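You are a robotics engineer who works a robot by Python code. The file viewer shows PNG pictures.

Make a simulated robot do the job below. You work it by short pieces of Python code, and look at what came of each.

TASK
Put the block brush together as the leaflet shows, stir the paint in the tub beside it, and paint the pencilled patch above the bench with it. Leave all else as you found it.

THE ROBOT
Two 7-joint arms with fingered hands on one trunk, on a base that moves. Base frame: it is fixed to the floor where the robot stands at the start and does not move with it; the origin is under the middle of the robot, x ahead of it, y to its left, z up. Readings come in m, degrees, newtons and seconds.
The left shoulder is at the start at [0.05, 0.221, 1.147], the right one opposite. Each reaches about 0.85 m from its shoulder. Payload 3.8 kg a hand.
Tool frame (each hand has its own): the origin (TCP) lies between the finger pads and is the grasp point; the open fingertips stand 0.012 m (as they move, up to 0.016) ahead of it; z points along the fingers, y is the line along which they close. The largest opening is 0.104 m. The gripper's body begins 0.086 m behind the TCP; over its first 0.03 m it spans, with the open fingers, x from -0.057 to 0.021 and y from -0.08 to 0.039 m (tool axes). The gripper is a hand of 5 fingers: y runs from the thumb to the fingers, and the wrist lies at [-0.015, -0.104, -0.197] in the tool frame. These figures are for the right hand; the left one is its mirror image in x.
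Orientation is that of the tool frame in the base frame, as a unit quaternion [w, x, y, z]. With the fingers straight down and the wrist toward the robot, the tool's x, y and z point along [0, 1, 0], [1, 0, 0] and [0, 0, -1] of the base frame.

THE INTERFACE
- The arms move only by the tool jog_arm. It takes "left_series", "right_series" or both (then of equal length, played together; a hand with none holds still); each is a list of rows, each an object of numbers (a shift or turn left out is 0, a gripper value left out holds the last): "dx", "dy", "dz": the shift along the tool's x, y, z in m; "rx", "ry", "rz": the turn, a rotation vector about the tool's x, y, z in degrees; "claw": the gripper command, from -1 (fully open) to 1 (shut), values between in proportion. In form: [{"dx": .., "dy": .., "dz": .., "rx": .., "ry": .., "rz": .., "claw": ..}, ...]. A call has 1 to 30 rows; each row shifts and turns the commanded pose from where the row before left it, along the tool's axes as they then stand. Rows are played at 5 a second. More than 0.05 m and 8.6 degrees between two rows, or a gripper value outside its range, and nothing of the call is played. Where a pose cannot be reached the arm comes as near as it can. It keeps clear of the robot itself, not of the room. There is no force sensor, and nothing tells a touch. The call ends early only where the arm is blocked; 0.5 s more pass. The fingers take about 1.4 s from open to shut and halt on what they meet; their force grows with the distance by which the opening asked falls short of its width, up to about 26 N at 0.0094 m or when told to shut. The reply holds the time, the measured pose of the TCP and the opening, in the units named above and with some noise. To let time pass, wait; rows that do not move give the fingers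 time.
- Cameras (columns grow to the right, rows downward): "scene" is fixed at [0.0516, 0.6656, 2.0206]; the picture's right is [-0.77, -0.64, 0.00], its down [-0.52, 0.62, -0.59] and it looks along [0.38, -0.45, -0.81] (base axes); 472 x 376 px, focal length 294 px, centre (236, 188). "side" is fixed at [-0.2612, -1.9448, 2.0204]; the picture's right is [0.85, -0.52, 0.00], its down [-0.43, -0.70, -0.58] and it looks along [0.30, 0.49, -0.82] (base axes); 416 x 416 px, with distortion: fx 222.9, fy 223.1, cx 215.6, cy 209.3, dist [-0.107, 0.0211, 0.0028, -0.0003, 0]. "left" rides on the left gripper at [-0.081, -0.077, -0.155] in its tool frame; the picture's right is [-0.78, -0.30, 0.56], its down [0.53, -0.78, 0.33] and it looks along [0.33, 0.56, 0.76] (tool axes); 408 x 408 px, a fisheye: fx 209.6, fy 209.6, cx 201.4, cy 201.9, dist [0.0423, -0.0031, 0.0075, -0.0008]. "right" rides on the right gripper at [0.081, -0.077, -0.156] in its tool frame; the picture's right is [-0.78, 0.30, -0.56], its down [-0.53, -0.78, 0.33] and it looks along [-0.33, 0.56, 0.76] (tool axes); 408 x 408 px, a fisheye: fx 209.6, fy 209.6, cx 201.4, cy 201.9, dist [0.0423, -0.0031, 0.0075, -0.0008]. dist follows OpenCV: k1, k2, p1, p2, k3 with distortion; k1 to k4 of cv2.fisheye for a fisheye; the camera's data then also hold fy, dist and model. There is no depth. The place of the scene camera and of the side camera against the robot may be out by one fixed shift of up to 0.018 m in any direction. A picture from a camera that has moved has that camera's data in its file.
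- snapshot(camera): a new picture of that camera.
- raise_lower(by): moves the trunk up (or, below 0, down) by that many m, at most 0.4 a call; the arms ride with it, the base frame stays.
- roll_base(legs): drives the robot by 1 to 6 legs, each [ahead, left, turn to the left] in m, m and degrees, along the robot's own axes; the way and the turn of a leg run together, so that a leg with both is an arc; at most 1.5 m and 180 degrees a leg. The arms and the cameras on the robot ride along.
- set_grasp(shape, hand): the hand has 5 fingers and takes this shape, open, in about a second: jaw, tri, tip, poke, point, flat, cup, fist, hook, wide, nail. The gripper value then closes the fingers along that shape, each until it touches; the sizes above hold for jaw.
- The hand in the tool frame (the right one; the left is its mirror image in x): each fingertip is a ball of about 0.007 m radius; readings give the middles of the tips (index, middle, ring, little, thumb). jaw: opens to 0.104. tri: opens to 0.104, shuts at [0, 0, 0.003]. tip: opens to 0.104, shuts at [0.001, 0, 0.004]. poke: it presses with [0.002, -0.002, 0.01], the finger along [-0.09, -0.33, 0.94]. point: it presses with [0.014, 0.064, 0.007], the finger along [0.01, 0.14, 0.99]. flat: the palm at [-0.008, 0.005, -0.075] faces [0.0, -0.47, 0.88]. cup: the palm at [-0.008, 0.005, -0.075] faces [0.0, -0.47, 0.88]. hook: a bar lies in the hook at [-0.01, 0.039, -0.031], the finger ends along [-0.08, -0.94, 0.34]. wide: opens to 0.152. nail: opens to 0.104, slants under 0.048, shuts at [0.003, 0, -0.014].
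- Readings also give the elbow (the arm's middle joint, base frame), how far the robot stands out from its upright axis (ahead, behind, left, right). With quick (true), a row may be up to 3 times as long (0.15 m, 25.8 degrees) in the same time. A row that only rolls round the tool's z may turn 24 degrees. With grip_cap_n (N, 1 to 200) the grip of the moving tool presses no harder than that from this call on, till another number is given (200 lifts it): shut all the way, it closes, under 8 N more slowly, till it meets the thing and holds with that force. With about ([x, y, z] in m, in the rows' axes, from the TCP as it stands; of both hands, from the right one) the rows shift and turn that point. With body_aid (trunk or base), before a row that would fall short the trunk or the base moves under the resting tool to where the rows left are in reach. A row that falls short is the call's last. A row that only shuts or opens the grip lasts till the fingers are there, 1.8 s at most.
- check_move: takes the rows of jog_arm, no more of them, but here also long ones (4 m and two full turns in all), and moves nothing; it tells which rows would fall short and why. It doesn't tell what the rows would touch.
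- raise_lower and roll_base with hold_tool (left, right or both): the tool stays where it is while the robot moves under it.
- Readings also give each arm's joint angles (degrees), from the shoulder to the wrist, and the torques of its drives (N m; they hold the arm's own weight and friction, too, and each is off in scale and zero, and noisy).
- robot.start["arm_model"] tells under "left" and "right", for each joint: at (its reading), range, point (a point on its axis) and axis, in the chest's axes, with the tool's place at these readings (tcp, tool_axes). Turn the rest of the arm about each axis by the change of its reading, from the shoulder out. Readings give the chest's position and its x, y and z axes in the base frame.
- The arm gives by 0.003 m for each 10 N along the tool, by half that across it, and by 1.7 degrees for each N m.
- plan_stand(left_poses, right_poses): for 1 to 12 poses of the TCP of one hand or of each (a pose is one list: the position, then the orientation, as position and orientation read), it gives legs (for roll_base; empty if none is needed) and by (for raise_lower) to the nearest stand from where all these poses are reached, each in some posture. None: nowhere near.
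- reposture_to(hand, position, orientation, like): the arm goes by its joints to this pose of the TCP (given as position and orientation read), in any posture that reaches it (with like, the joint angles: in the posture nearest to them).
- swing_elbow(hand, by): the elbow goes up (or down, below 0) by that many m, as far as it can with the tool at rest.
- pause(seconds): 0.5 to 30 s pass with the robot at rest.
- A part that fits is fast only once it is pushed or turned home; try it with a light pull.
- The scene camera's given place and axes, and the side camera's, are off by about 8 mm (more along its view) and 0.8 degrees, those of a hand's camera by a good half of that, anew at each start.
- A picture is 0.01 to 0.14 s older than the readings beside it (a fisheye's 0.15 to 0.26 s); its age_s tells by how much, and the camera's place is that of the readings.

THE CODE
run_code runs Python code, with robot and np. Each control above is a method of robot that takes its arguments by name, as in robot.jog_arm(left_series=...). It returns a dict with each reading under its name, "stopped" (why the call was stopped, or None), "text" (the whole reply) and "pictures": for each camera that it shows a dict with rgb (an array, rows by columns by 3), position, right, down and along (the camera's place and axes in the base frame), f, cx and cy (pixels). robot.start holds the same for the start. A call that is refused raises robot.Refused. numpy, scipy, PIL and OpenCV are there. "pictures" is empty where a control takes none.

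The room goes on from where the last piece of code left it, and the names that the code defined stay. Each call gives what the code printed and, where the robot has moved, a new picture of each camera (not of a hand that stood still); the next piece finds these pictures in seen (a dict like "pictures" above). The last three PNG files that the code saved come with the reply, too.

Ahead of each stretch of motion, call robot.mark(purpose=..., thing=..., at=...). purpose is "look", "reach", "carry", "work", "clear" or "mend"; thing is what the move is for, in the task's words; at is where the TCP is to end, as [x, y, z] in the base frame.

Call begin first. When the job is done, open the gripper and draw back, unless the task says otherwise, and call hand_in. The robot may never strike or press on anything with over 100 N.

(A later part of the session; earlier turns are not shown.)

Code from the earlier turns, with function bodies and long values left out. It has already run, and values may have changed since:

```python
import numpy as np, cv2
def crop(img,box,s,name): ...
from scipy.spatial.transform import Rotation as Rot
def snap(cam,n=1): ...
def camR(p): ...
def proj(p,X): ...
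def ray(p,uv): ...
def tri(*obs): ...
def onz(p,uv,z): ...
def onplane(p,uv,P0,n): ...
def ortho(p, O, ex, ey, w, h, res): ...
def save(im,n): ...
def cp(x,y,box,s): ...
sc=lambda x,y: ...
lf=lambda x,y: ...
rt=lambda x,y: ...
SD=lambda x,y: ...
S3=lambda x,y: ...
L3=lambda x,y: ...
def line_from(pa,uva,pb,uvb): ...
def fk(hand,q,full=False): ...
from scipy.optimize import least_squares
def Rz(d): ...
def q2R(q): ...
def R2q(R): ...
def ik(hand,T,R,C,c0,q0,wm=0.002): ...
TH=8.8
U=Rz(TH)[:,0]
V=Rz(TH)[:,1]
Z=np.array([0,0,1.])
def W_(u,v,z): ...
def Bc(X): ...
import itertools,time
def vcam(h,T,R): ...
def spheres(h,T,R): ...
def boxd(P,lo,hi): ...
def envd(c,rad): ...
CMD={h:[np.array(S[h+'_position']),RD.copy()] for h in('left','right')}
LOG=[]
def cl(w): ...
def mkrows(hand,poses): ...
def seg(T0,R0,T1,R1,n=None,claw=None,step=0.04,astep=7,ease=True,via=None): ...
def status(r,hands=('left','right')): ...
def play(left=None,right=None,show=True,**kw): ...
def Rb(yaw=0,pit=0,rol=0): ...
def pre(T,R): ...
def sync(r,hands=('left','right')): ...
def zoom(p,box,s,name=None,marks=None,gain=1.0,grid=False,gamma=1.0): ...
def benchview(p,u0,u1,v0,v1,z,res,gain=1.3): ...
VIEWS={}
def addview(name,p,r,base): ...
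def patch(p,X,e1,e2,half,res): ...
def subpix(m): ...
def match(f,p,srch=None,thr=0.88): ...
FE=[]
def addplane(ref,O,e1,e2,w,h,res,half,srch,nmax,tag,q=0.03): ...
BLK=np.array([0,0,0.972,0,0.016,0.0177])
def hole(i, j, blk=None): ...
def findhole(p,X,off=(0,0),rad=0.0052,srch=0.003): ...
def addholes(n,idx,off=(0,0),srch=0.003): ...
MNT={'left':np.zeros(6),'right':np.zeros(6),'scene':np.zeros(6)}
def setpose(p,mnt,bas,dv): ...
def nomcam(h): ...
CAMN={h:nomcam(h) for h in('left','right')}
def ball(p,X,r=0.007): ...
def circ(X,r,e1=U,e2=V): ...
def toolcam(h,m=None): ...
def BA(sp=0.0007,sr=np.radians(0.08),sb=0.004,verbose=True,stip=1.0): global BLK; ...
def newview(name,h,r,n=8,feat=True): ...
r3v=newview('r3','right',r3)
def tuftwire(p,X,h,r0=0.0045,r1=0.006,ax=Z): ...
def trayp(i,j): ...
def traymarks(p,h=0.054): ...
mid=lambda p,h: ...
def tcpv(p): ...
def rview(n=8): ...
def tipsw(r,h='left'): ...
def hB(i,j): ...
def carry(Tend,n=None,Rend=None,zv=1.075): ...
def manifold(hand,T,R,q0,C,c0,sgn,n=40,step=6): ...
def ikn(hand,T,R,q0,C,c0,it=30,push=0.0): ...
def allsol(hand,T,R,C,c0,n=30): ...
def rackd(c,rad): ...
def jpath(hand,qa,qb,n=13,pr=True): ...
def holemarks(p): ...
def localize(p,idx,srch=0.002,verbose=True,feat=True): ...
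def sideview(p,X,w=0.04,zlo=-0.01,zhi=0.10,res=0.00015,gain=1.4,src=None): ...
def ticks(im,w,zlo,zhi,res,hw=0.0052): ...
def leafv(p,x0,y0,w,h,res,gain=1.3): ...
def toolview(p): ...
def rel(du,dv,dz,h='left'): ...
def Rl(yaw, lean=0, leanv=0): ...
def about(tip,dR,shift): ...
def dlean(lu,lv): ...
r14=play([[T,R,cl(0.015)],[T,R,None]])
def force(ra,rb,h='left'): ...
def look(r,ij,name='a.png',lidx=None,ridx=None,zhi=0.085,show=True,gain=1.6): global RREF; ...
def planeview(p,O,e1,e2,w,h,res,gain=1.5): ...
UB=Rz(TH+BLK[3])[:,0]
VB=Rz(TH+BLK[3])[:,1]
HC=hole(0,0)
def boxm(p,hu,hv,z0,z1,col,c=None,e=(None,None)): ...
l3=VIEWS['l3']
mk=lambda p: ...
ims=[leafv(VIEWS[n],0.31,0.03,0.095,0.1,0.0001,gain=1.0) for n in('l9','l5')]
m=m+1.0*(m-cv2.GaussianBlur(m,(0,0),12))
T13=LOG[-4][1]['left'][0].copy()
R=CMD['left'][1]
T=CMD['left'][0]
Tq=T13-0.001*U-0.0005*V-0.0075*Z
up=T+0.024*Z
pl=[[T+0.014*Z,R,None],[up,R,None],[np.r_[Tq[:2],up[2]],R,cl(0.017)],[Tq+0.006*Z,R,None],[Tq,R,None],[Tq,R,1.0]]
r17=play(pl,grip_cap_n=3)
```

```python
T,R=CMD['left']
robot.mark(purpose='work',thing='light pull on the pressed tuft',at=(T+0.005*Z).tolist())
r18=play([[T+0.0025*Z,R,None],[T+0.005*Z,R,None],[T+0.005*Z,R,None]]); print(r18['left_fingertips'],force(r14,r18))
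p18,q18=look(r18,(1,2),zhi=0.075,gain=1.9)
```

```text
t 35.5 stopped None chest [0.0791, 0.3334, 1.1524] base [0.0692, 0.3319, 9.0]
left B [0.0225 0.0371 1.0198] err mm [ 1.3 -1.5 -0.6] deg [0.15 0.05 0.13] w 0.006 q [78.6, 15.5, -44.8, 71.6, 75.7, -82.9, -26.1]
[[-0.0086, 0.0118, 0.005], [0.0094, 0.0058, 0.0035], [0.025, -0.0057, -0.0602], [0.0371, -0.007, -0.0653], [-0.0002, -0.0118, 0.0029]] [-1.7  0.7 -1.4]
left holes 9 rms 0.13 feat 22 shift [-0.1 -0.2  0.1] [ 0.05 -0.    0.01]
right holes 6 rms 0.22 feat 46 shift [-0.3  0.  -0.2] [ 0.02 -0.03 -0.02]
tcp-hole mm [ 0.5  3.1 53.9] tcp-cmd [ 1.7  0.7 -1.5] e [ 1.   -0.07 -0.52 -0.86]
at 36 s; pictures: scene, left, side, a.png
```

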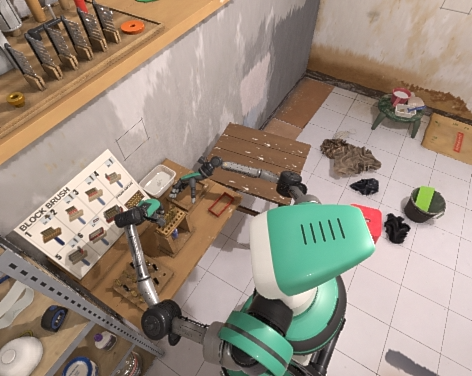

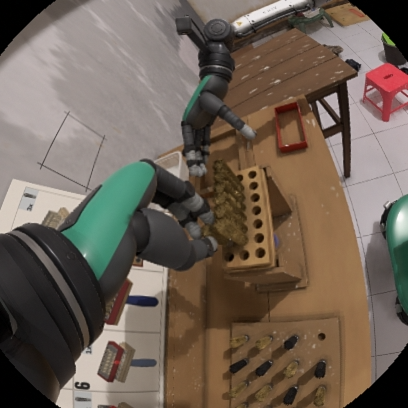

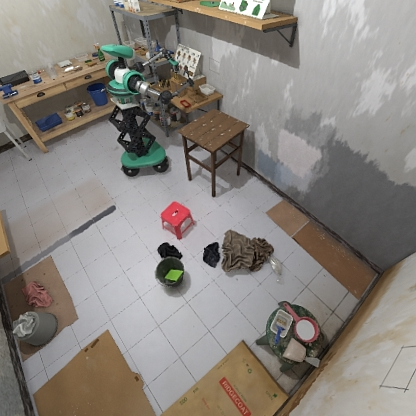

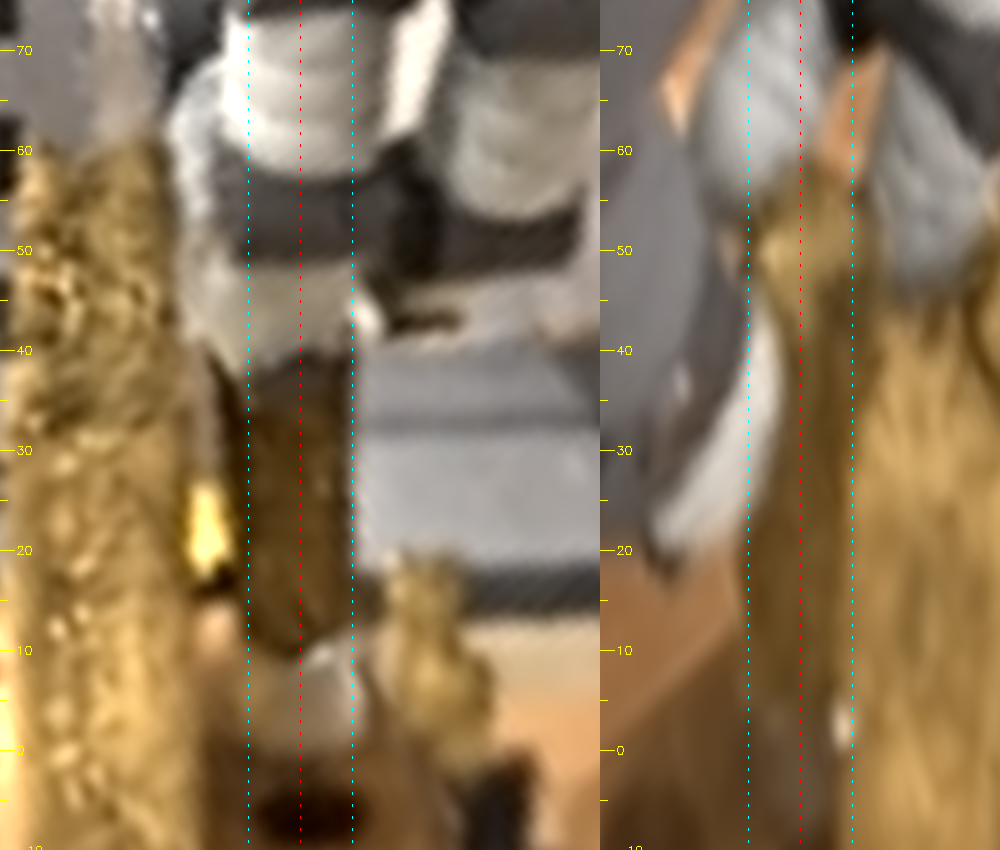

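```python
T,R=CMD['left']
robot.mark(purpose='clear',thing='first tuft, seated',at=(T+0.024*Z).tolist())
r19=play([[T-0.004*Z,R,None],[T-0.004*Z,R,cl(0.015)],[T+0.008*Z,R,None],[T+0.024*Z,R,cl(0.026)]])
# finger model in mm: tool x, tool y from the tuft axis, height over the TCP, radius, side
FM=[(0,-13.4,-4.3,7.4),(0,-16.1,3.2,7.6),(0,-18.8,10.7,8),(0,-23,20,8.5)]+[(x,-15.7,-11.8,1) for x in(-3.5,0,3.5)]+[(x,-18,-9.5,1) for x in(-3.5,3.5)]
for sx in(-9.2,9.2): FM+=[(sx,9.3,-4,7),(sx,14.3,2.2,7.3),(sx,19.2,8.5,8)]+[(sx+x,11,-11.8,1) for x in(-3.5,0,3.5)]+[(sx+x,13.3,-9.8,1) for x in(-3.5,3.5)]
FM=np.array(FM,float)
def obst(filled): return np.array([(0,13.2*k,60,6) for k in(-2.5,-1.5,-.5,.5,1.5,2.5)]+[(18*i,16.5*j,50.5,6) for i,j in filled],float)
def clear(ij,filled,psi,lu,lv,eng=4,op=0,L=63):
    c,s_=np.cos(np.radians(psi)),np.sin(np.radians(psi)); y=FM[:,1]+op*np.sign(FM[:,1])
    P=np.stack([y*c-FM[:,0]*s_,y*s_+FM[:,0]*c,FM[:,2]+L-eng],1)
    P=P@Rot.from_rotvec(np.radians([-lv,lu,0])).as_matrix().T+[18*ij[0],16.5*ij[1],0]
    O=obst(filled); dr=np.hypot(P[:,None,0]-O[:,0],P[:,None,1]-O[:,1])-O[:,3]; dz=P[:,None,2]-O[:,2]
    d=np.where((dr>0)&(dz>0),np.hypot(dr,dz),np.maximum(dr,dz))-FM[:,3:4]
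    return d.min()
def bestlean(ij,filled,psi,need=0.7,eng=4):
    for a in np.arange(0,14,0.5):
        cs=[(min(clear(ij,filled,psi,a*np.cos(t),a*np.sin(t),eng),clear(ij,filled,psi,a*np.cos(t),a*np.sin(t),eng,2.5)+0.7),t) for t in np.radians(np.arange(0,360,15))]
        m,t=max(cs)
        if m>=need: return a,round(np.degrees(t))
    return None
backf=[(1,j) for j in range(-2,3)]; frontf=[(-1,j) for j in range(-2,3)]
cases={'back,nb left':((1,0),[(1,2),(1,1)]),'front,first':((-1,-2),backf),'front,nb left':((-1,0),backf+[(-1,2),(-1,1)]),'front,nb right':((-1,0),backf+[(-1,-2),(-1,-1)]),
'left mid':((0,3),backf+frontf),'left back':((1,3),backf+frontf+[(0,3)]),'left front':((-1,3),backf+frontf+[(0,3)]),
'right mid':((0,-3),backf+frontf),'right back':((1,-3),backf+frontf+[(0,-3)]),'right front':((-1,-3),backf+frontf+[(0,-3)])}
t0=time.time()
for k,(ij,fl) in cases.items(): print(k,[(psi,)+tuple(map(float,bestlean(ij,fl,psi) or (99,))) for psi in range(-150,91,15)])
print(time.time()-t0)
```

```text
t 37.7 stopped None chest [0.0791, 0.3335, 1.1524] base [0.0692, 0.3319, 9.0]
left B [0.0225 0.0389 1.0447] err mm [1.3 0.3 0.3] deg [0.15 0.05 0.13] w 0.0246 q [81.2, 14.8, -44.0, 70.6, 76.3, -85.1, -25.3]
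back,nb left [(-150, 11.0, 0.0), (-135, 11.5, 15.0), (-120, 10.0, 0.0), (-105, 9.5, 330.0), (-90, 12.0, 300.0), (-75, 11.0, 285.0), (-60, 11.0, 300.0), (-45, 9.5, 315.0), (-30, 10.0, 345.0), (-15, 10.5, 345.0), (0, 10.0, 0.0), (15, 10.5, 15.0), (30, 9.5, 345.0), (45, 11.0, 330.0), (60, 12.0, 300.0), (75, 8.5, 285.0), (90, 9.0, 300.0)]
front,first [(-150, 8.5, 195.0), (-135, 7.5, 195.0), (-120, 4.0, 165.0), (-105, 0.0, 345.0), (-90, 1.0, 225.0), (-75, 4.5, 225.0), (-60, 8.0, 210.0), (-45, 10.0, 210.0), (-30, 12.5, 195.0), (-15, 11.5, 180.0), (0, 9.0, 195.0), (15, 9.5, 225.0), (30, 12.5, 165.0), (45, 11.0, 180.0), (60, 9.0, 195.0), (75, 8.0, 180.0), (90, 5.0, 180.0)]
front,nb left [(-150, 10.0, 195.0), (-135, 9.5, 225.0), (-120, 11.0, 240.0), (-105, 11.0, 255.0), (-90, 12.0, 240.0), (-75, 9.5, 210.0), (-60, 10.0, 180.0), (-45, 11.5, 165.0), (-30, 11.0, 180.0), (-15, 11.5, 195.0), (0, 12.0, 210.0), (15, 99.0), (30, 99.0), (45, 12.5, 210.0), (60, 11.0, 210.0), (75, 9.0, 210.0), (90, 9.0, 240.0)]
front,nb right [(-150, 9.5, 165.0), (-135, 11.0, 150.0), (-120, 12.0, 120.0), (-105, 8.5, 105.0), (-90, 9.0, 120.0), (-75, 9.0, 150.0), (-60, 11.0, 150.0), (-45, 12.5, 150.0), (-30, 99.0), (-15, 99.0), (0, 12.0, 150.0), (15, 11.5, 165.0), (30, 11.0, 180.0), (45, 11.5, 195.0), (60, 10.0, 180.0), (75, 9.5, 150.0), (90, 12.0, 120.0)]
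left mid [(-150, 9.0, 120.0), (-135, 11.0, 120.0), (-120, 13.5, 120.0), (-105, 10.5, 60.0), (-90, 8.5, 90.0), (-75, 10.5, 120.0), (-60, 13.5, 60.0), (-45, 11.0, 60.0), (-30, 9.0, 60.0), (-15, 6.5, 75.0), (0, 3.5, 90.0), (15, 0.5, 120.0), (30, 4.0, 60.0), (45, 5.0, 75.0), (60, 7.0, 105.0), (75, 10.5, 120.0), (90, 13.5, 90.0)]
left back [(-150, 11.0, 75.0), (-135, 11.5, 60.0), (-120, 11.0, 30.0), (-105, 7.0, 30.0), (-90, 8.0, 60.0), (-75, 8.0, 90.0), (-60, 9.0, 90.0), (-45, 10.5, 60.0), (-30, 7.0, 60.0), (-15, 8.0, 60.0), (0, 9.0, 0.0), (15, 9.0, 0.0), (30, 6.5, 15.0), (45, 6.5, 45.0), (60, 8.5, 75.0), (75, 10.0, 105.0), (90, 10.5, 90.0)]
left front [(-150, 7.0, 120.0), (-135, 10.5, 120.0), (-120, 9.0, 90.0), (-105, 8.0, 90.0), (-90, 8.0, 120.0), (-75, 7.0, 150.0), (-60, 11.0, 150.0), (-45, 11.5, 120.0), (-30, 11.0, 105.0), (-15, 7.5, 120.0), (0, 7.5, 150.0), (15, 7.0, 165.0), (30, 8.0, 195.0), (45, 9.0, 165.0), (60, 6.0, 150.0), (75, 9.0, 150.0), (90, 10.5, 90.0)]
right mid [(-150, 4.0, 240.0), (-135, 5.0, 255.0), (-120, 7.0, 285.0), (-105, 10.5, 300.0), (-90, 13.5, 270.0), (-75, 10.5, 240.0), (-60, 7.0, 255.0), (-45, 5.0, 285.0), (-30, 4.0, 300.0), (-15, 0.5, 240.0), (0, 3.5, 270.0), (15, 6.5, 285.0), (30, 9.0, 300.0), (45, 11.0, 300.0), (60, 13.5, 300.0), (75, 10.5, 240.0), (90, 8.5, 270.0)]
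right back [(-150, 8.0, 15.0), (-135, 9.0, 345.0), (-120, 6.0, 330.0), (-105, 9.0, 330.0), (-90, 10.5, 270.0), (-75, 10.0, 255.0), (-60, 8.5, 285.0), (-45, 6.5, 315.0), (-30, 6.5, 345.0), (-15, 9.0, 0.0), (0, 9.0, 0.0), (15, 8.0, 300.0), (30, 7.0, 300.0), (45, 10.5, 300.0), (60, 9.0, 270.0), (75, 8.0, 270.0), (90, 8.0, 300.0)]
right front [(-150, 6.5, 195.0), (-135, 6.5, 225.0), (-120, 8.5, 255.0), (-105, 10.0, 285.0), (-90, 10.5, 270.0), (-75, 9.0, 210.0), (-60, 6.0, 210.0), (-45, 9.0, 195.0), (-30, 8.0, 165.0), (-15, 7.0, 195.0), (0, 7.5, 210.0), (15, 7.5, 240.0), (30, 11.0, 255.0), (45, 11.5, 240.0), (60, 11.0, 210.0), (75, 7.0, 210.0), (90, 8.0, 240.0)]
19.647279977798462
at 38 s; pictures: scene, left, side
```

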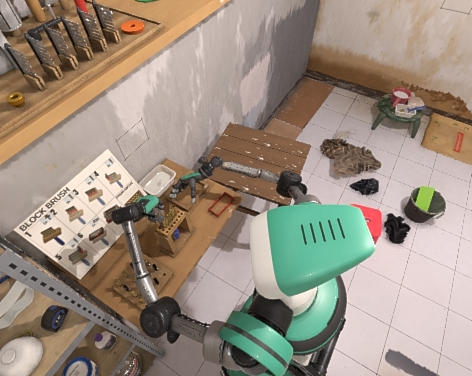

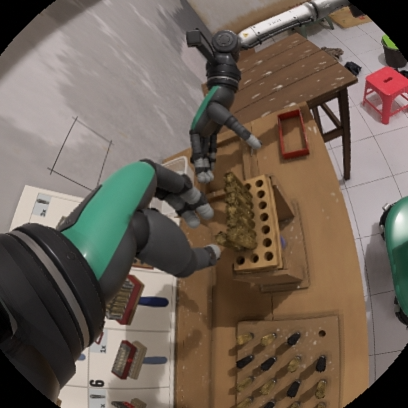

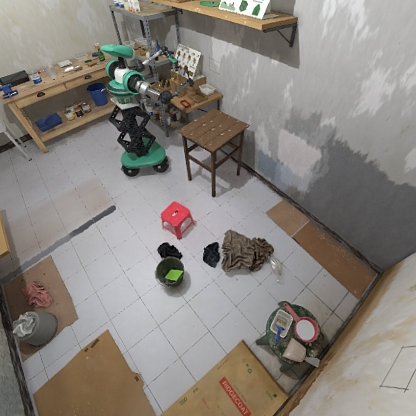

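```python
def obst(filled): return np.array([(0,13.2*k,60.5,6) for k in(-2.5,-1.5,-.5,.5,1.5,2.5)]+[(18*i,16.5*j,53,6) for i,j in filled],float)
print([(psi,)+tuple(map(float,bestlean((1,0),[(1,2),(1,1)],psi,need=0.8) or (99,))) for psi in (-10,0,10,20,30)])
GX,GY=-0.0018,0.0023
def lview(r,n=6):
    p=snap('left',n); p['name']='left'; p['gray']=p['fl'].mean(2).astype(np.float32); p['T']=np.array(r['left_position']); p['R']=q2R(r['left_orientation']); p['raw']={k:np.array(p[k]) for k in('position','right','down','along')}
    setpose(p,MNT['left'],np.zeros(3),np.r_[0.5*(p['T']+p['R']@CAMN['left'][0]-p['raw']['position']),0,0,0]); return p
FILLED=[(1,2)]
def visible(p,X,extra=()):
    O=[(hole(0,0)+V*k*0.0132,0.060) for k in(-2.5,-1.5,-.5,.5,1.5,2.5)]+[(hole(*ij),0.052) for ij in FILLED]+list(extra)
    d=p['position']-X; t=np.linspace(0.002,0.062,16)/d[2]; P=X+t[:,None]*d
    for c,hh in O:
        m=P[:,2]<c[2]+hh
        if np.any(np.hypot(*(P[m,:2]-c[:2]).T)<0.0115): return False
    return True
ALLH=[(i,j) for i in(-1,1) for j in range(-3,4)]+[(0,3),(0,-3)]
def feats(p,srch=6):
    X=[];uv=[]
    for f in FE:
        if len(f['obs'])>=4 and f['tag'] in('leaf','bench','wall','floor','tray','table'):
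            o=match(f,p,srch=srch)
            if o is not None: X.append(f['X']); uv.append(o)
    return np.array(X).reshape(-1,3),np.array(uv).reshape(-1,2)
def joint(ps,target=None,verbose=True,fitblk=True):
    global BLK
    F=[feats(p) for p in ps]; base=[(p['position'].copy(),camR(p)) for p in ps]; b0=BLK.copy(); x=np.zeros(6*len(ps)+3)
    H=[([],np.zeros((0,2))) for p in ps]
    def st(x):
        for k,p in enumerate(ps):
            p['position']=base[k][0]+x[6*k:6*k+3]; p['right'],p['down'],p['along']=(Rot.from_rotvec(x[6*k+3:6*k+6]).as_matrix()@base[k][1]).T
        b=b0.copy(); b[0]+=x[-3]; b[1]+=x[-2]; b[3]+=np.degrees(x[-1]); return b
    def f(x,ret=False):
        b=st(x); out=[]; rs=[]
        for k,p in enumerate(ps):
            e=(proj(p,F[k][0])-F[k][1]); e2=proj(p,np.array([hole(*ij,b) for ij in H[k][0]]).reshape(-1,3))-H[k][1]
            out+=[e.ravel()/0.25,e2.ravel()/0.1,x[6*k:6*k+3]/0.002,x[6*k+3:6*k+6]/0.004]; rs.append((len(e),len(e2),round(float(np.median(np.linalg.norm(e2,axis=1))),2) if len(e2) else None))
        out.append(x[-3:]/(np.array([0.0007,0.0007,0.008]) if fitblk else 1e-6))
        return rs if ret else np.concatenate(out)
    for srch in(None,0.003,0.0015):
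        if srch:
            b=st(x)
            for k,p in enumerate(ps):
                ex=[(hole(*target),0.062)] if target else []
                o=[(ij,findhole(p,hole(*ij,b),srch=srch)) for ij in ALLH if ij not in FILLED and ij!=target and visible(p,hole(*ij),ex)]
                o=[(ij,a) for ij,a in o if a is not None and a[1]>0.12]; H[k]=([ij for ij,a in o],np.array([a[0] for ij,a in o]).reshape(-1,2))
        x=least_squares(f,x,loss='cauchy',f_scale=2,x_scale=1e-3).x
    BLK=st(x)
    if verbose: print('fit',f(x,True),'BLK',np.round(BLK[:4]*[1000,1000,1000,1],2))
def pickpose(ij,yaw,z=0.8705):
    R=Rb(yaw); X=trayp(*ij); T=X-GX*R[:,0]-GY*R[:,1]; T[2]=z; return T,R
def totray(T,R,n=None,claw=None):
    T0,R0=CMD['left']; b0=Bc(T0); be=Bc(T)
    return seg(T0,R0,T,R,n=n,claw=claw,via=[W_(b0[0],max(b0[1]+0.06,0.14),max(b0[2],1.05)+0.015),W_(be[0],be[1],1.02)])
def settle(pl): return pl+[[pl[-1][0],pl[-1][1],None]]
Tp,Rp=pickpose((2,0),-15); OFFT=np.array([0.002,0.0005,0])
Th=Tp-OFFT[0]*U-OFFT[1]*V+0.025*Z
pl=settle(totray(Th,Rp,n=12)); print(np.round([Bc(p[0]) for p in pl],3))
robot.mark(purpose='reach',thing='second light tuft in the tray',at=Th.tolist())
r20=play(pl); p20=lview(r20); q20=rview(); joint([p20,q20]); RREF=q20
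T,R=tcpv(p20); print('tcp-cmd',np.round((Bc(T)-Bc(CMD['left'][0]))*1000,1))
save(np.hstack([zoom(p20,(190,200,260,280),8,None,traymarks(p20),gain=1.4),zoom(q20,(40,190,130,270),8,None,holemarks(q20),gain=1.4)]),'a.png')
```

```text
[(-10, 10.5, 345.0), (0, 10.5, 0.0), (10, 10.5, 15.0), (20, 11.0, 15.0), (30, 9.5, 345.0)]
[[0.021 0.053 1.047]
 [0.021 0.07  1.049]
 [0.021 0.091 1.049]
 [0.021 0.113 1.045]
 [0.021 0.134 1.034]
 [0.021 0.15  1.015]
 [0.021 0.16  0.993]
 [0.021 0.167 0.97 ]
 [0.022 0.17  0.948]
 [0.022 0.172 0.927]
 [0.022 0.172 0.91 ]
 [0.022 0.172 0.896]
 [0.022 0.172 0.896]]
t 40.6 stopped None chest [0.0785, 0.3341, 1.1527] base [0.0692, 0.3319, 9.0]
left B [0.0233 0.1719 0.8953] err mm [ 1.7 -0.5 -0.2] deg [-0.09 -0.08  0.2 ] w 0.0246 q [58.2, 35.8, -47.1, 97.6, 41.6, -75.7, 29.0]
fit [(31, 6, 0.06), (49, 13, 0.1)] BLK [  3.86   3.78 964.94   1.  ]
tcp-cmd [ 1.8  0.3 -0.1]
at 41 s; pictures: scene, left, side, a.png
```

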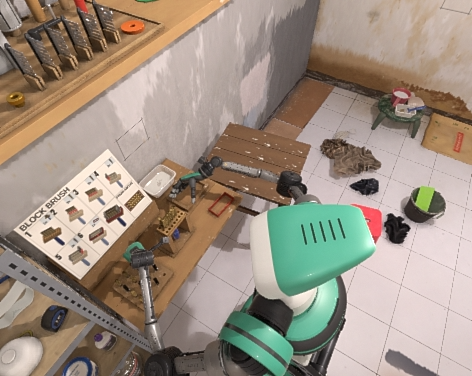

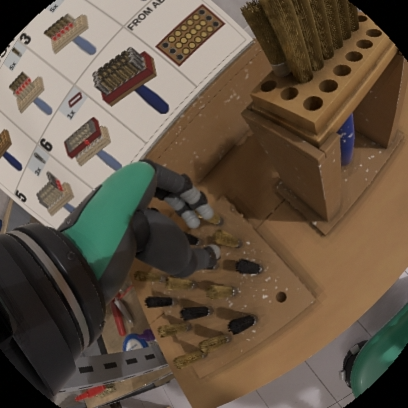

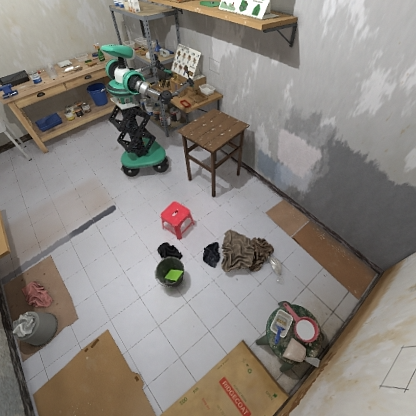

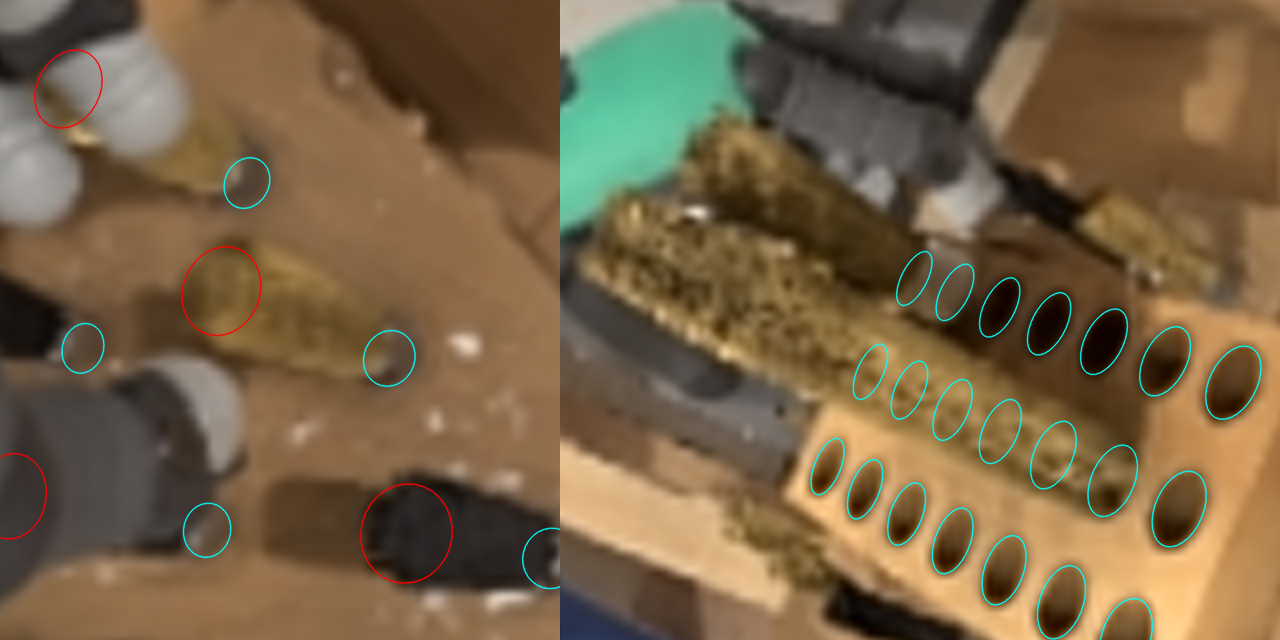

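```python
LT=0.0635; TRAYF=[(i,j) for i in range(4) for j in range(4) if (i,j)!=(0,0)]
def leanR(psi,a,t): 
    return dlean(a*np.cos(np.radians(t)),a*np.sin(np.radians(t)))@Rb(psi+BLK[3])
def tipof(T,R): return T+R@np.array([GX,GY,LT])
def placepose(ij,R,h):  # tip h above the hole along the tuft's axis
    return hole(*ij)-R[:,2]*h-R@np.array([GX,GY,LT])
def pathclear(pl,tuft=True,skip=(),off=np.zeros(3),op=0.0):
    Ts=[CMD['left']]+pl; best=(9,None)
    O=[(hole(0,0)+V*k*0.0132,0.0605) for k in(-2.5,-1.5,-.5,.5,1.5,2.5)]+[(hole(*ij),0.053) for ij in FILLED]+[(trayp(*ij),0.057) for ij in TRAYF if ij not in skip]
    Oc=np.array([o[0] for o in O]); Oz=Oc[:,2]+[o[1] for o in O]
    S_=np.c_[FM[:,0]/1000+GX,(FM[:,1]+op*1000*np.sign(FM[:,1]))/1000+GY,-FM[:,2]/1000]; rad=FM[:,3]/1000
    S_=np.r_[S_,[[-0.081,-0.077,-0.155],[-0.04,-0.075,-0.155],[0.03,-0.006,-0.06]]]; rad=np.r_[rad,0.025,0.015,0.02]
    if tuft: S_=np.r_[S_,[[GX,GY,z] for z in np.arange(0.0,LT-0.003,0.005)]]; rad=np.r_[rad,[0.006]*(len(S_)-len(rad))]
    for k in range(len(pl)):
        for t in(0.25,0.5,0.75,1):
            T=Ts[k][0]*(1-t)+Ts[k+1][0]*t+off; R=Ts[k][1]@Rot.from_rotvec(t*Rot.from_matrix(Ts[k][1].T@Ts[k+1][1]).as_rotvec()).as_matrix()
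            P=T+S_@R.T; dr=np.hypot(P[:,None,0]-Oc[:,0],P[:,None,1]-Oc[:,1])-0.006; dz=P[:,None,2]-Oz
            d=(np.where((dr>0)&(dz>0),np.hypot(dr,dz),np.maximum(dr,dz))-rad[:,None]).min()
            d=min(d,(boxd(Bc(P),np.array([-0.03,-0.068,0.8]),np.array([0.04,0.076,0.965]))-rad).min())
            if d<best[0]: best=(round(d,4),k)
    return best
OFFB=np.array([0.0025,0.0008,-0.0005])
def bo(o): return o[0]*U+o[1]*V+o[2]*Z
def pickcarry(tij,ij,R,out,pyaw,h=0.007,n=None,start=True):
    Tp,Rp=pickpose(tij,pyaw); Tp=Tp-bo(OFFT); pl=[]
    if start: pl=seg(*CMD['left'],Tp,Rp,n=2)
    pl+=[[Tp,Rp,1.0],[Tp+0.001*Z,Rp,None],[Tp+0.008*Z,Rp,None],[Tp+0.026*Z,Rp,None]]
    Th=placepose(ij,R,h)-bo(OFFB); b0=Bc(Tp); Tm=Th+0.012*out+0.012*Z
    ang=np.degrees(Rot.from_matrix(Rp.T@R).magnitude())
    vv=Tm+0.035*out+0.03*Z; bv=Bc(vv)
    pl+=seg(pl[-1][0],Rp,Tm,R,n=n,step=0.042,astep=8,via=[W_(b0[0],b0[1],1.03),W_(bv[0],max(bv[1]+0.07,0.13),bv[2]+0.02),vv])
    pl+=[[Th+0.003*out+0.003*Z,R,None],[Th,R,None],[Th,R,None]]
    return pl
Rpl=leanR(5,11,5); pl=pickcarry((2,0),(1,1),Rpl,U,-15)
print(len(pl),pathclear(pl[:-3],skip=[(2,0)],off=bo(OFFB)),pathclear(pl,skip=[(2,0)],off=bo(OFFB)))
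c=robot.check_move(left_series=mkrows('left',pl)); print(c['text'][:200])
def tuftoutline(p,tip,ax):
    prof=[(0,0.0038),(0.004,0.005),(0.012,0.0051),(0.013,0.006),(0.021,0.006),(0.0215,0.0062),(0.058,0.0068)]
    d=tip+0.02*ax-p['position']; e=np.cross(d,ax); e/=np.linalg.norm(e); e2=np.cross(ax,e)
    out=[np.array([tip+s_*ax+sg*r*e for s_,r in prof]) for sg in(1,-1)]
    sg=np.sign(e2@-d); t=np.linspace(0,np.pi,12)[:,None]
    out+=[tip+s_*ax+r*(np.cos(t)*e+sg*np.sin(t)*e2) for s_,r in((0,0.0038),(0.0215,0.0062))]
    return out
def axview(p,tip,ax,Xh,w=0.04,lo=-0.016,hi=0.068,res=0.00011,gain=1.7,outl=True):
    d=tip+0.015*ax-p['position']; e=np.cross(d,ax); e/=np.linalg.norm(e)
    i,j=np.meshgrid(np.arange(int(w/res)),np.arange(int((hi-lo)/res)))
    uv=proj(p,tip+(i[...,None]*res-w/2)*e+(hi-j[...,None]*res)*ax).astype(np.float32)
    im=cv2.remap(p['fl'],uv[...,0],uv[...,1],cv2.INTER_CUBIC); im=(255*np.clip(im*gain/255,0,1)**0.85).astype(np.uint8)
    n=np.cross(e,ax)
    def topx(P):
        D=P-p['position']; Q=p['position']+D*(((tip-p['position'])@n)/(D@n))[:,None]; return np.c_[((Q-tip)@e+w/2)/res,(hi-(Q-tip)@ax)/res]
    def dots(P,col):
        q=topx(P); sl=np.r_[0,np.cumsum(np.linalg.norm(np.diff(q,axis=0),axis=1))]
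        for s_ in np.arange(0,sl[-1],7): cv2.circle(im,(int(round(np.interp(s_,sl,q[:,0]))),int(round(np.interp(s_,sl,q[:,1])))),0,col,-1)
    if outl:
        for P in tuftoutline(p,tip,ax): dots(P,(0,255,255))
    dots(circ(Xh,0.0053),(255,0,255))
    for z in np.arange(-0.015,hi,0.005):
        y=int(round((hi-z)/res)); cv2.line(im,(0,y),(8,y),(255,255,0),1)
        if abs(z*100-round(z*100))<1e-6: cv2.putText(im,str(int(round(z*1000))),(10,y+4),0,0.4,(255,255,0),1)
    return im,e,n
def hoverlook(r,ij,R,h,name='a.png',lgain=1.9,outl=True):
    global RREF,LV,RV
    p=lview(r); q=rview(); joint([p,q],target=ij); RREF=q; LV,RV=p,q
    ax=-R[:,2]; tip=hole(*ij)+h*ax
    a,ea,_=axview(q,tip,ax,hole(*ij),outl=outl); b,eb,_=axview(p,tip,ax,hole(*ij),gain=lgain,outl=outl)
    T,Rr=tcpv(p); print('model tip - aim mm',np.round((Bc(tipof(T,Rr))-Bc(tip))*1000,1),'tcp-cmd',np.round((Bc(T)-Bc(CMD['left'][0]))*1000,1),'eR',np.round([ea@U,ea@V],2),'eL',np.round([eb@U,eb@V],2))
    save(np.hstack([a,b]),name); return p,q
```

```text
18 (np.float64(0.0083), 1) (np.float64(0.0043), 17)
every row is in reach
left fingertips at the last pose, as now bent (base frame): [[0.688, 0.4, 1.027], [0.684, 0.417, 1.027], [0.665, 0.429, 1.09], [0.662, 0.439, 1.097], [0.648, 0.399, 1.035]]
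at 41 s; pictures: scene, side
```

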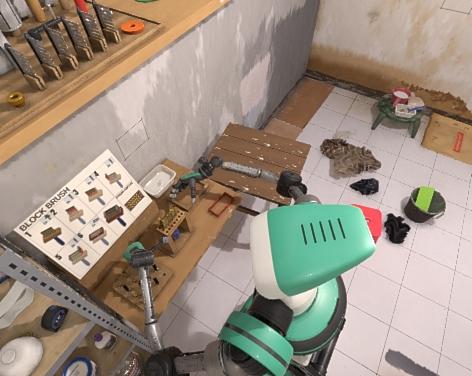

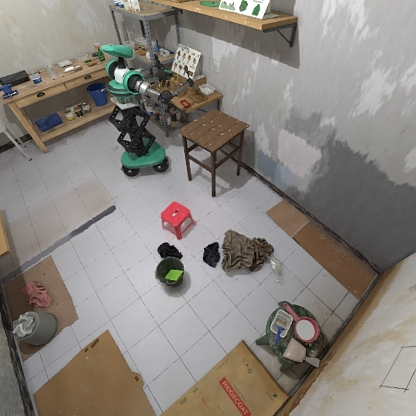

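```python
def dopick(tij,ij,R,out,pyaw,kind,start=True,h=0.007,pre=None):
    pl=pickcarry(tij,ij,R,out,pyaw,h=h,start=start); k=(2 if start else 0)+1
    robot.mark(purpose='reach',thing=kind+' tuft in the tray',at=pl[k-1][0].tolist())
    ra=play((pre or [])+pl[:k],grip_cap_n=8,show=False)
    print('grip',ra['left_gripper_width'],ra['left_fingertips'][4],np.round((Bc(np.array(ra['left_position']))-Bc(CMD['left'][0]))*1000,1))
    TRAYF.remove(tij)
    robot.mark(purpose='carry',thing=kind+' tuft to its hole in the block',at=pl[-1][0].tolist())
    return play(pl[k+1:])
r21=dopick((2,0),(1,1),Rpl,U,-15,'light'); print(r21['left_fingertips'])
hoverlook(r21,(1,1),Rpl,0.007);
```

```text
grip 0.0052 [-0.0005, -0.012, 0.0025] [0.9 0.3 1.1]
t 45.7 stopped None chest [0.0787, 0.334, 1.1524] base [0.0692, 0.3319, 9.0]
left B [0.031  0.0216 1.0343] err mm [ 0.9 -0.9 -0.8] deg [ 0.23 -0.27  0.2 ] w 0.0053 q [90.9, 5.2, -59.9, 67.4, 47.1, -100.0, 55.1]
[[-0.0092, 0.0115, 0.0043], [0.0089, 0.0054, 0.002], [0.0253, -0.0037, -0.0647], [0.0375, -0.0054, -0.0714], [-0.0004, -0.0103, 0.003]]
fit [(55, 10, 0.08), (47, 12, 0.12)] BLK [  3.87   3.71 964.94   0.94]
model tip - aim mm [ 0.8 -0.3  1.9] tcp-cmd [2.9 0.3 1.5] eR [ 0.97 -0.17] eL [ 0.73 -0.67]
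at 46 s; pictures: scene, left, side, a.png
```

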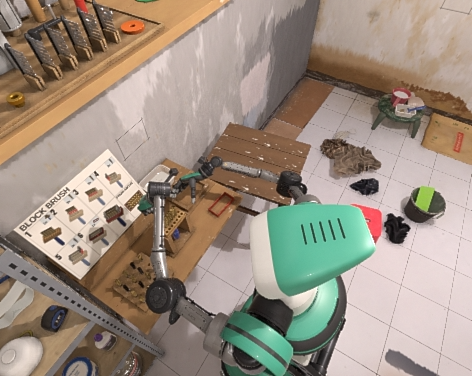

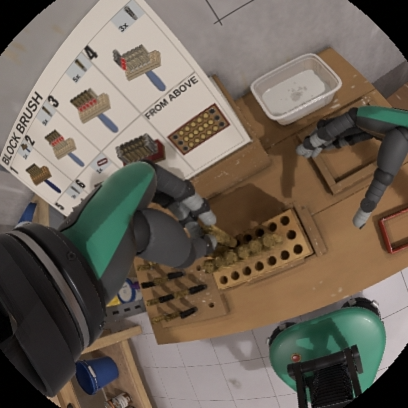

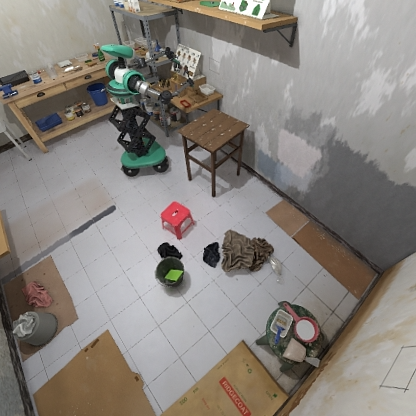

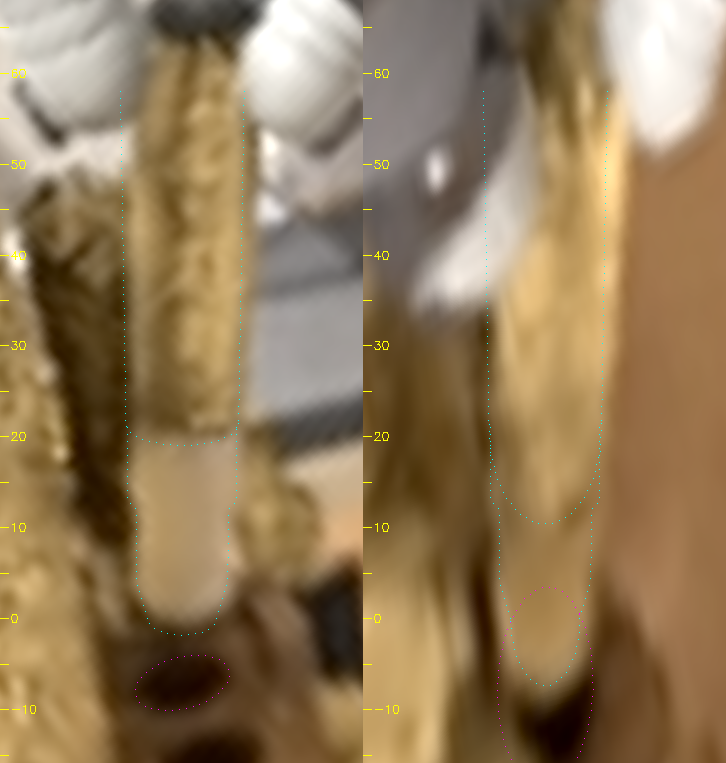

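```python
def insert(du,dv,d,kind='light'):
    T,R=CMD['left']; ax=R[:,2]; T1=T+(du*U+dv*V)/1000; d/=1000
    pl=[[T1+ax*0.003,R,None],[T1+ax*(d-0.004),R,None],[T1+ax*(d-0.0005),R,None],[T1+ax*d,R,None]]
    robot.mark(purpose='carry',thing=kind+' tuft into its hole',at=pl[-1][0].tolist())
    r=play(pl); return r
r22=insert(-0.3,0.3,13); print(force(r21,r22))
hoverlook(r22,(1,1),Rpl,-0.0045);
```

```text
t 46.7 stopped None chest [0.078, 0.334, 1.1525] base [0.0692, 0.3319, 9.0]
left B [0.0306 0.0226 1.0255] err mm [3.3 0.  3.2] deg [ 0.07 -0.46 -0.03] w 0.0051 q [89.7, 5.7, -60.1, 68.6, 46.6, -99.6, 55.6]
[2.8 1.9 6.7]
fit [(57, 10, 0.12), (50, 12, 0.11)] BLK [  3.86   3.71 964.94   0.98]
model tip - aim mm [-0.1  0.2  3.3] tcp-cmd [2.5 0.6 4.4] eR [ 0.97 -0.17] eL [ 0.72 -0.68]
at 47 s; pictures: scene, left, side, a.png
```

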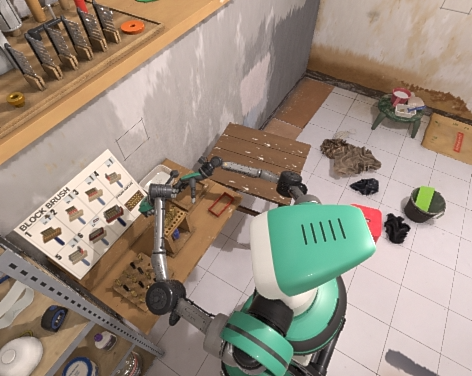

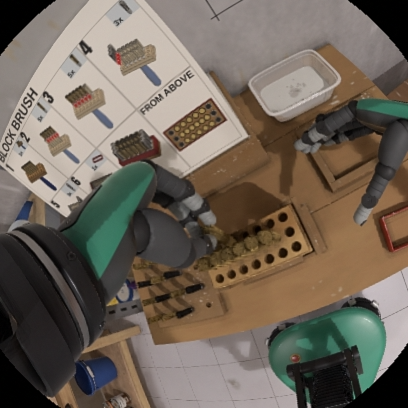

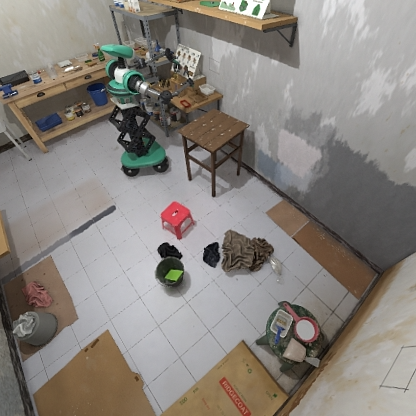

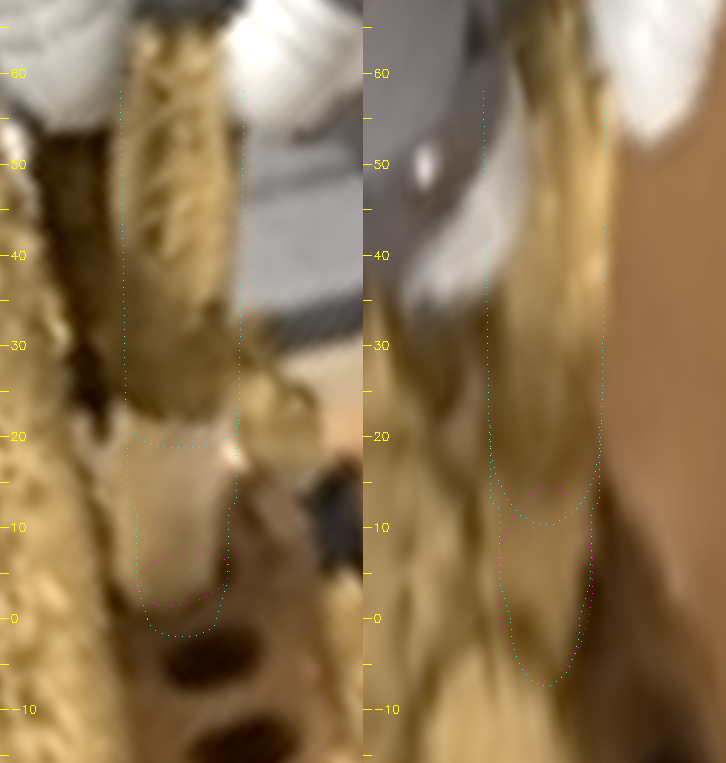

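```python
T,R=CMD['left']; ax=R[:,2]
pl=[[T-0.0025*ax+0.0004*U,R,None],[T-0.0025*ax+0.0014*U,R,None],[T-0.001*ax+0.0014*U,R,None],[T+0.0014*U,R,None],[T+0.0014*U,R,None]]
robot.mark(purpose='carry',thing='light tuft into its hole',at=pl[-1][0].tolist())
r23=play(pl); print(force(r21,r23),r23['left_fingertips'])
hoverlook(r23,(1,1),Rpl,-0.0045);
```

```text
t 47.8 stopped None chest [0.0783, 0.3341, 1.1525] base [0.0692, 0.3319, 9.0]
left B [0.0308 0.0205 1.026 ] err mm [ 2.1 -2.   3.7] deg [-0.03 -0.39 -0.1 ] w 0.0047 q [90.5, 6.0, -61.3, 68.1, 47.9, -98.9, 55.9]
[ 2.4 -0.9  5.1] [[-0.0091, 0.0132, 0.0051], [0.0092, 0.0065, 0.0041], [0.0253, -0.0037, -0.0647], [0.0375, -0.0054, -0.0714], [0.0001, -0.0089, 0.0035]]
fit [(57, 10, 0.04), (49, 12, 0.11)] BLK [  3.84   3.77 964.94   0.99]
model tip - aim mm [1.2 0.  3. ] tcp-cmd [2.5 0.4 4.1] eR [ 0.97 -0.17] eL [ 0.73 -0.67]
at 48 s; pictures: scene, side, a.png
```

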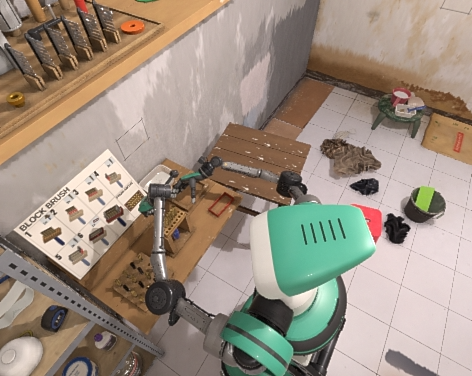

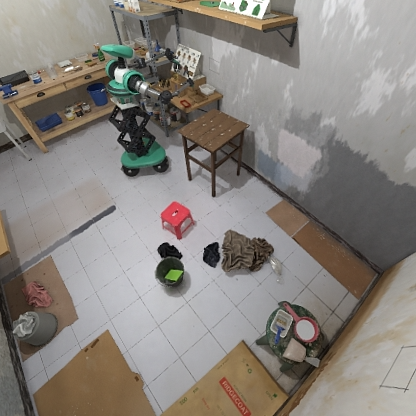

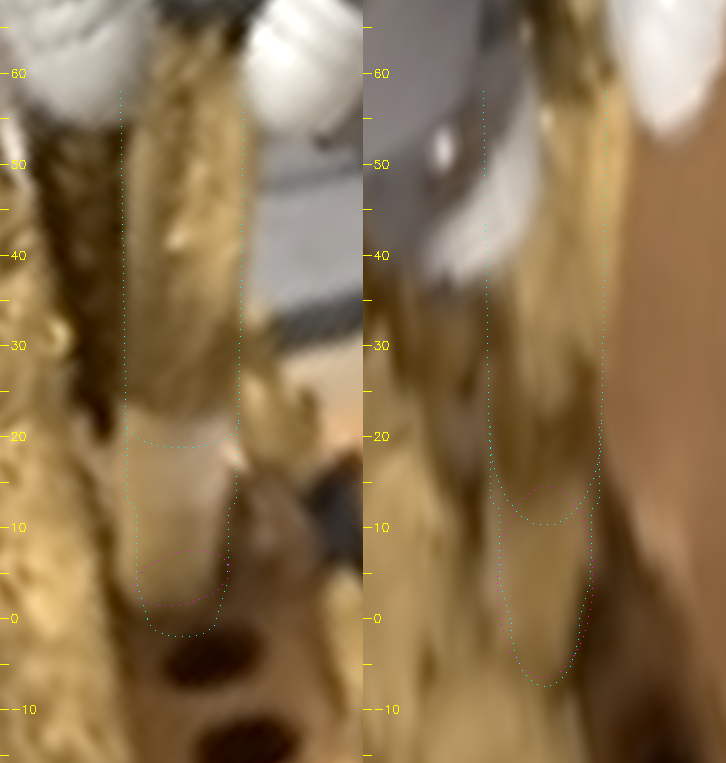

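```python
T,R=CMD['left']; tip=tipof(T,R)-0.002*U
T1,R1=about(tip,dlean(-2.5,0),0.0075*Z+0.0012*U)
robot.mark(purpose='mend',thing='light tuft caught on the rim of its hole',at=T1.tolist())
r24=play([[T+0.006*Z,R,None],[T1,R1,None],[T1,R1,None]]); print(force(r21,r24),r24['left_fingertips'])
hoverlook(r24,(1,1),Rpl,0.003);
zoom(RV,(70,205,115,245),16,'b.png',gain=1.7);
```

```text
t 48.9 stopped None chest [0.0787, 0.334, 1.1525] base [0.0692, 0.3319, 9.0]
left B [0.0269 0.0217 1.0294] err mm [-0.2 -0.8 -0.9] deg [-0.02 -0.24  0.06] w 0.0043 q [90.0, 7.4, -61.4, 72.0, 46.6, -99.0, 57.6]
[-1.2  1.3  0.5] [[-0.0091, 0.0132, 0.0051], [0.0092, 0.0065, 0.0041], [0.0253, -0.0037, -0.0647], [0.0375, -0.0054, -0.0714], [0.0001, -0.0089, 0.0035]]
fit [(63, 9, 0.07), (51, 12, 0.12)] BLK [  3.85   3.67 964.94   0.91]
model tip - aim mm [-0.5  0.3 -0.6] tcp-cmd [1.2 0.8 0.2] eR [ 0.97 -0.17] eL [ 0.69 -0.72]
at 49 s; pictures: scene, left, side, a.png, b.png
```

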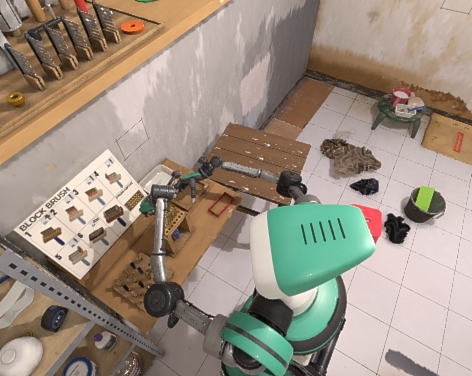

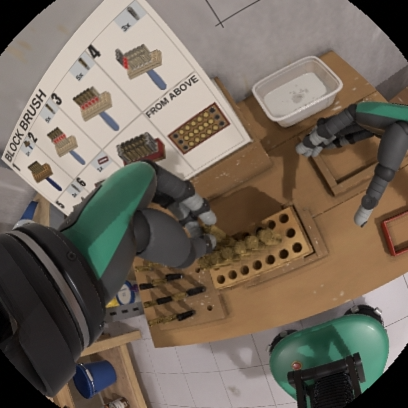

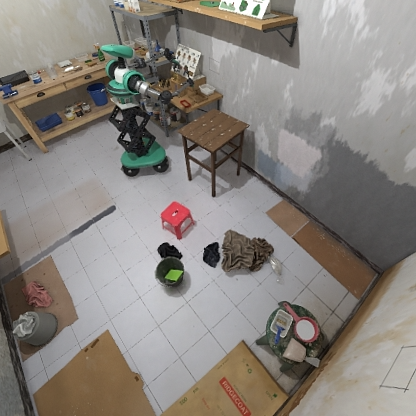

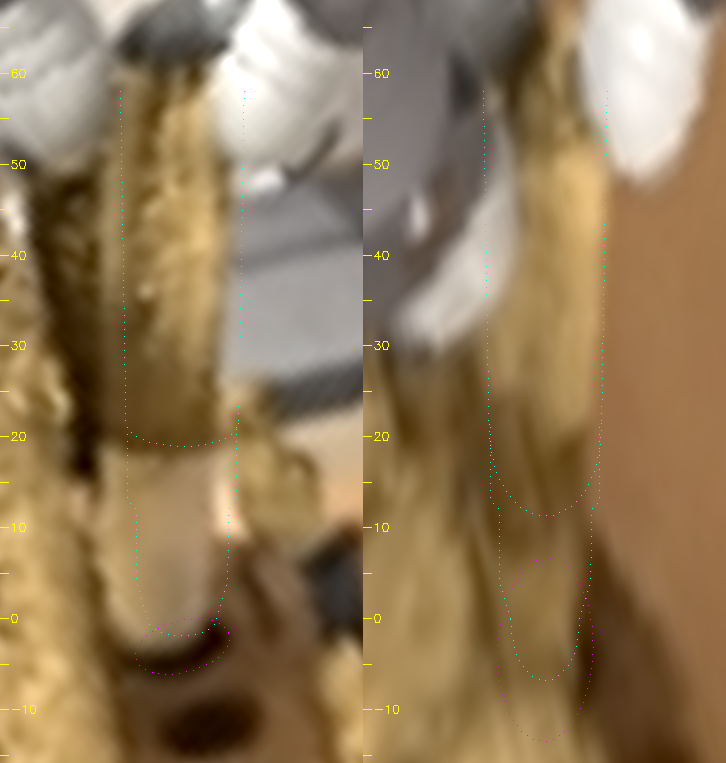

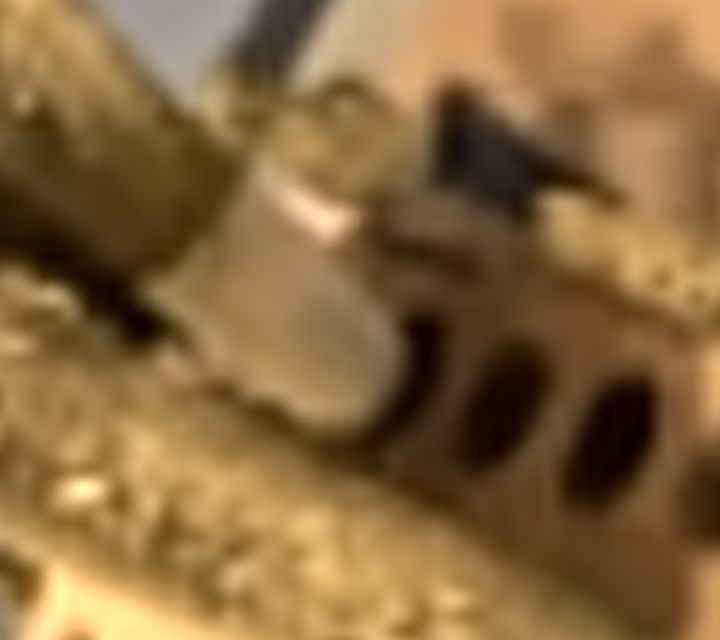

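```python
T,R=CMD['left']; ax=Rpl[:,2]; T1=T+0.003*U
pl=[[T1,R,None],[T1,R,None],[T1+0.003*ax,R,None],[T1+0.006*ax,R,None],[T1+0.007*ax,R,None]]
robot.mark(purpose='carry',thing='light tuft into its hole',at=pl[-1][0].tolist())
r25=play(pl); print(force(r24,r25),r25['left_fingertips'])
hoverlook(r25,(1,1),Rpl,-0.0045);
```

```text
t 50.1 stopped None chest [0.0785, 0.3341, 1.1525] base [0.0692, 0.3319, 9.0]
left B [0.0305 0.0212 1.0225] err mm [ 1.7 -1.3 -0.9] deg [-0.02 -0.24  0.06] w 0.0043 q [89.5, 7.2, -61.7, 71.3, 46.2, -98.2, 57.4]
[0.2 0.3 0.3] [[-0.0091, 0.0132, 0.0051], [0.0092, 0.0065, 0.0041], [0.0253, -0.0037, -0.0647], [0.0375, -0.0054, -0.0714], [0.0001, -0.0089, 0.0035]]
fit [(60, 9, 0.1), (51, 12, 0.09)] BLK [  3.81   3.71 964.94   0.96]
model tip - aim mm [ 3.4 -0.7  0.7] tcp-cmd [ 2.1 -0.2  1. ] eR [ 0.97 -0.17] eL [ 0.7 -0.7]
at 50 s; pictures: scene, left, side, a.png
```

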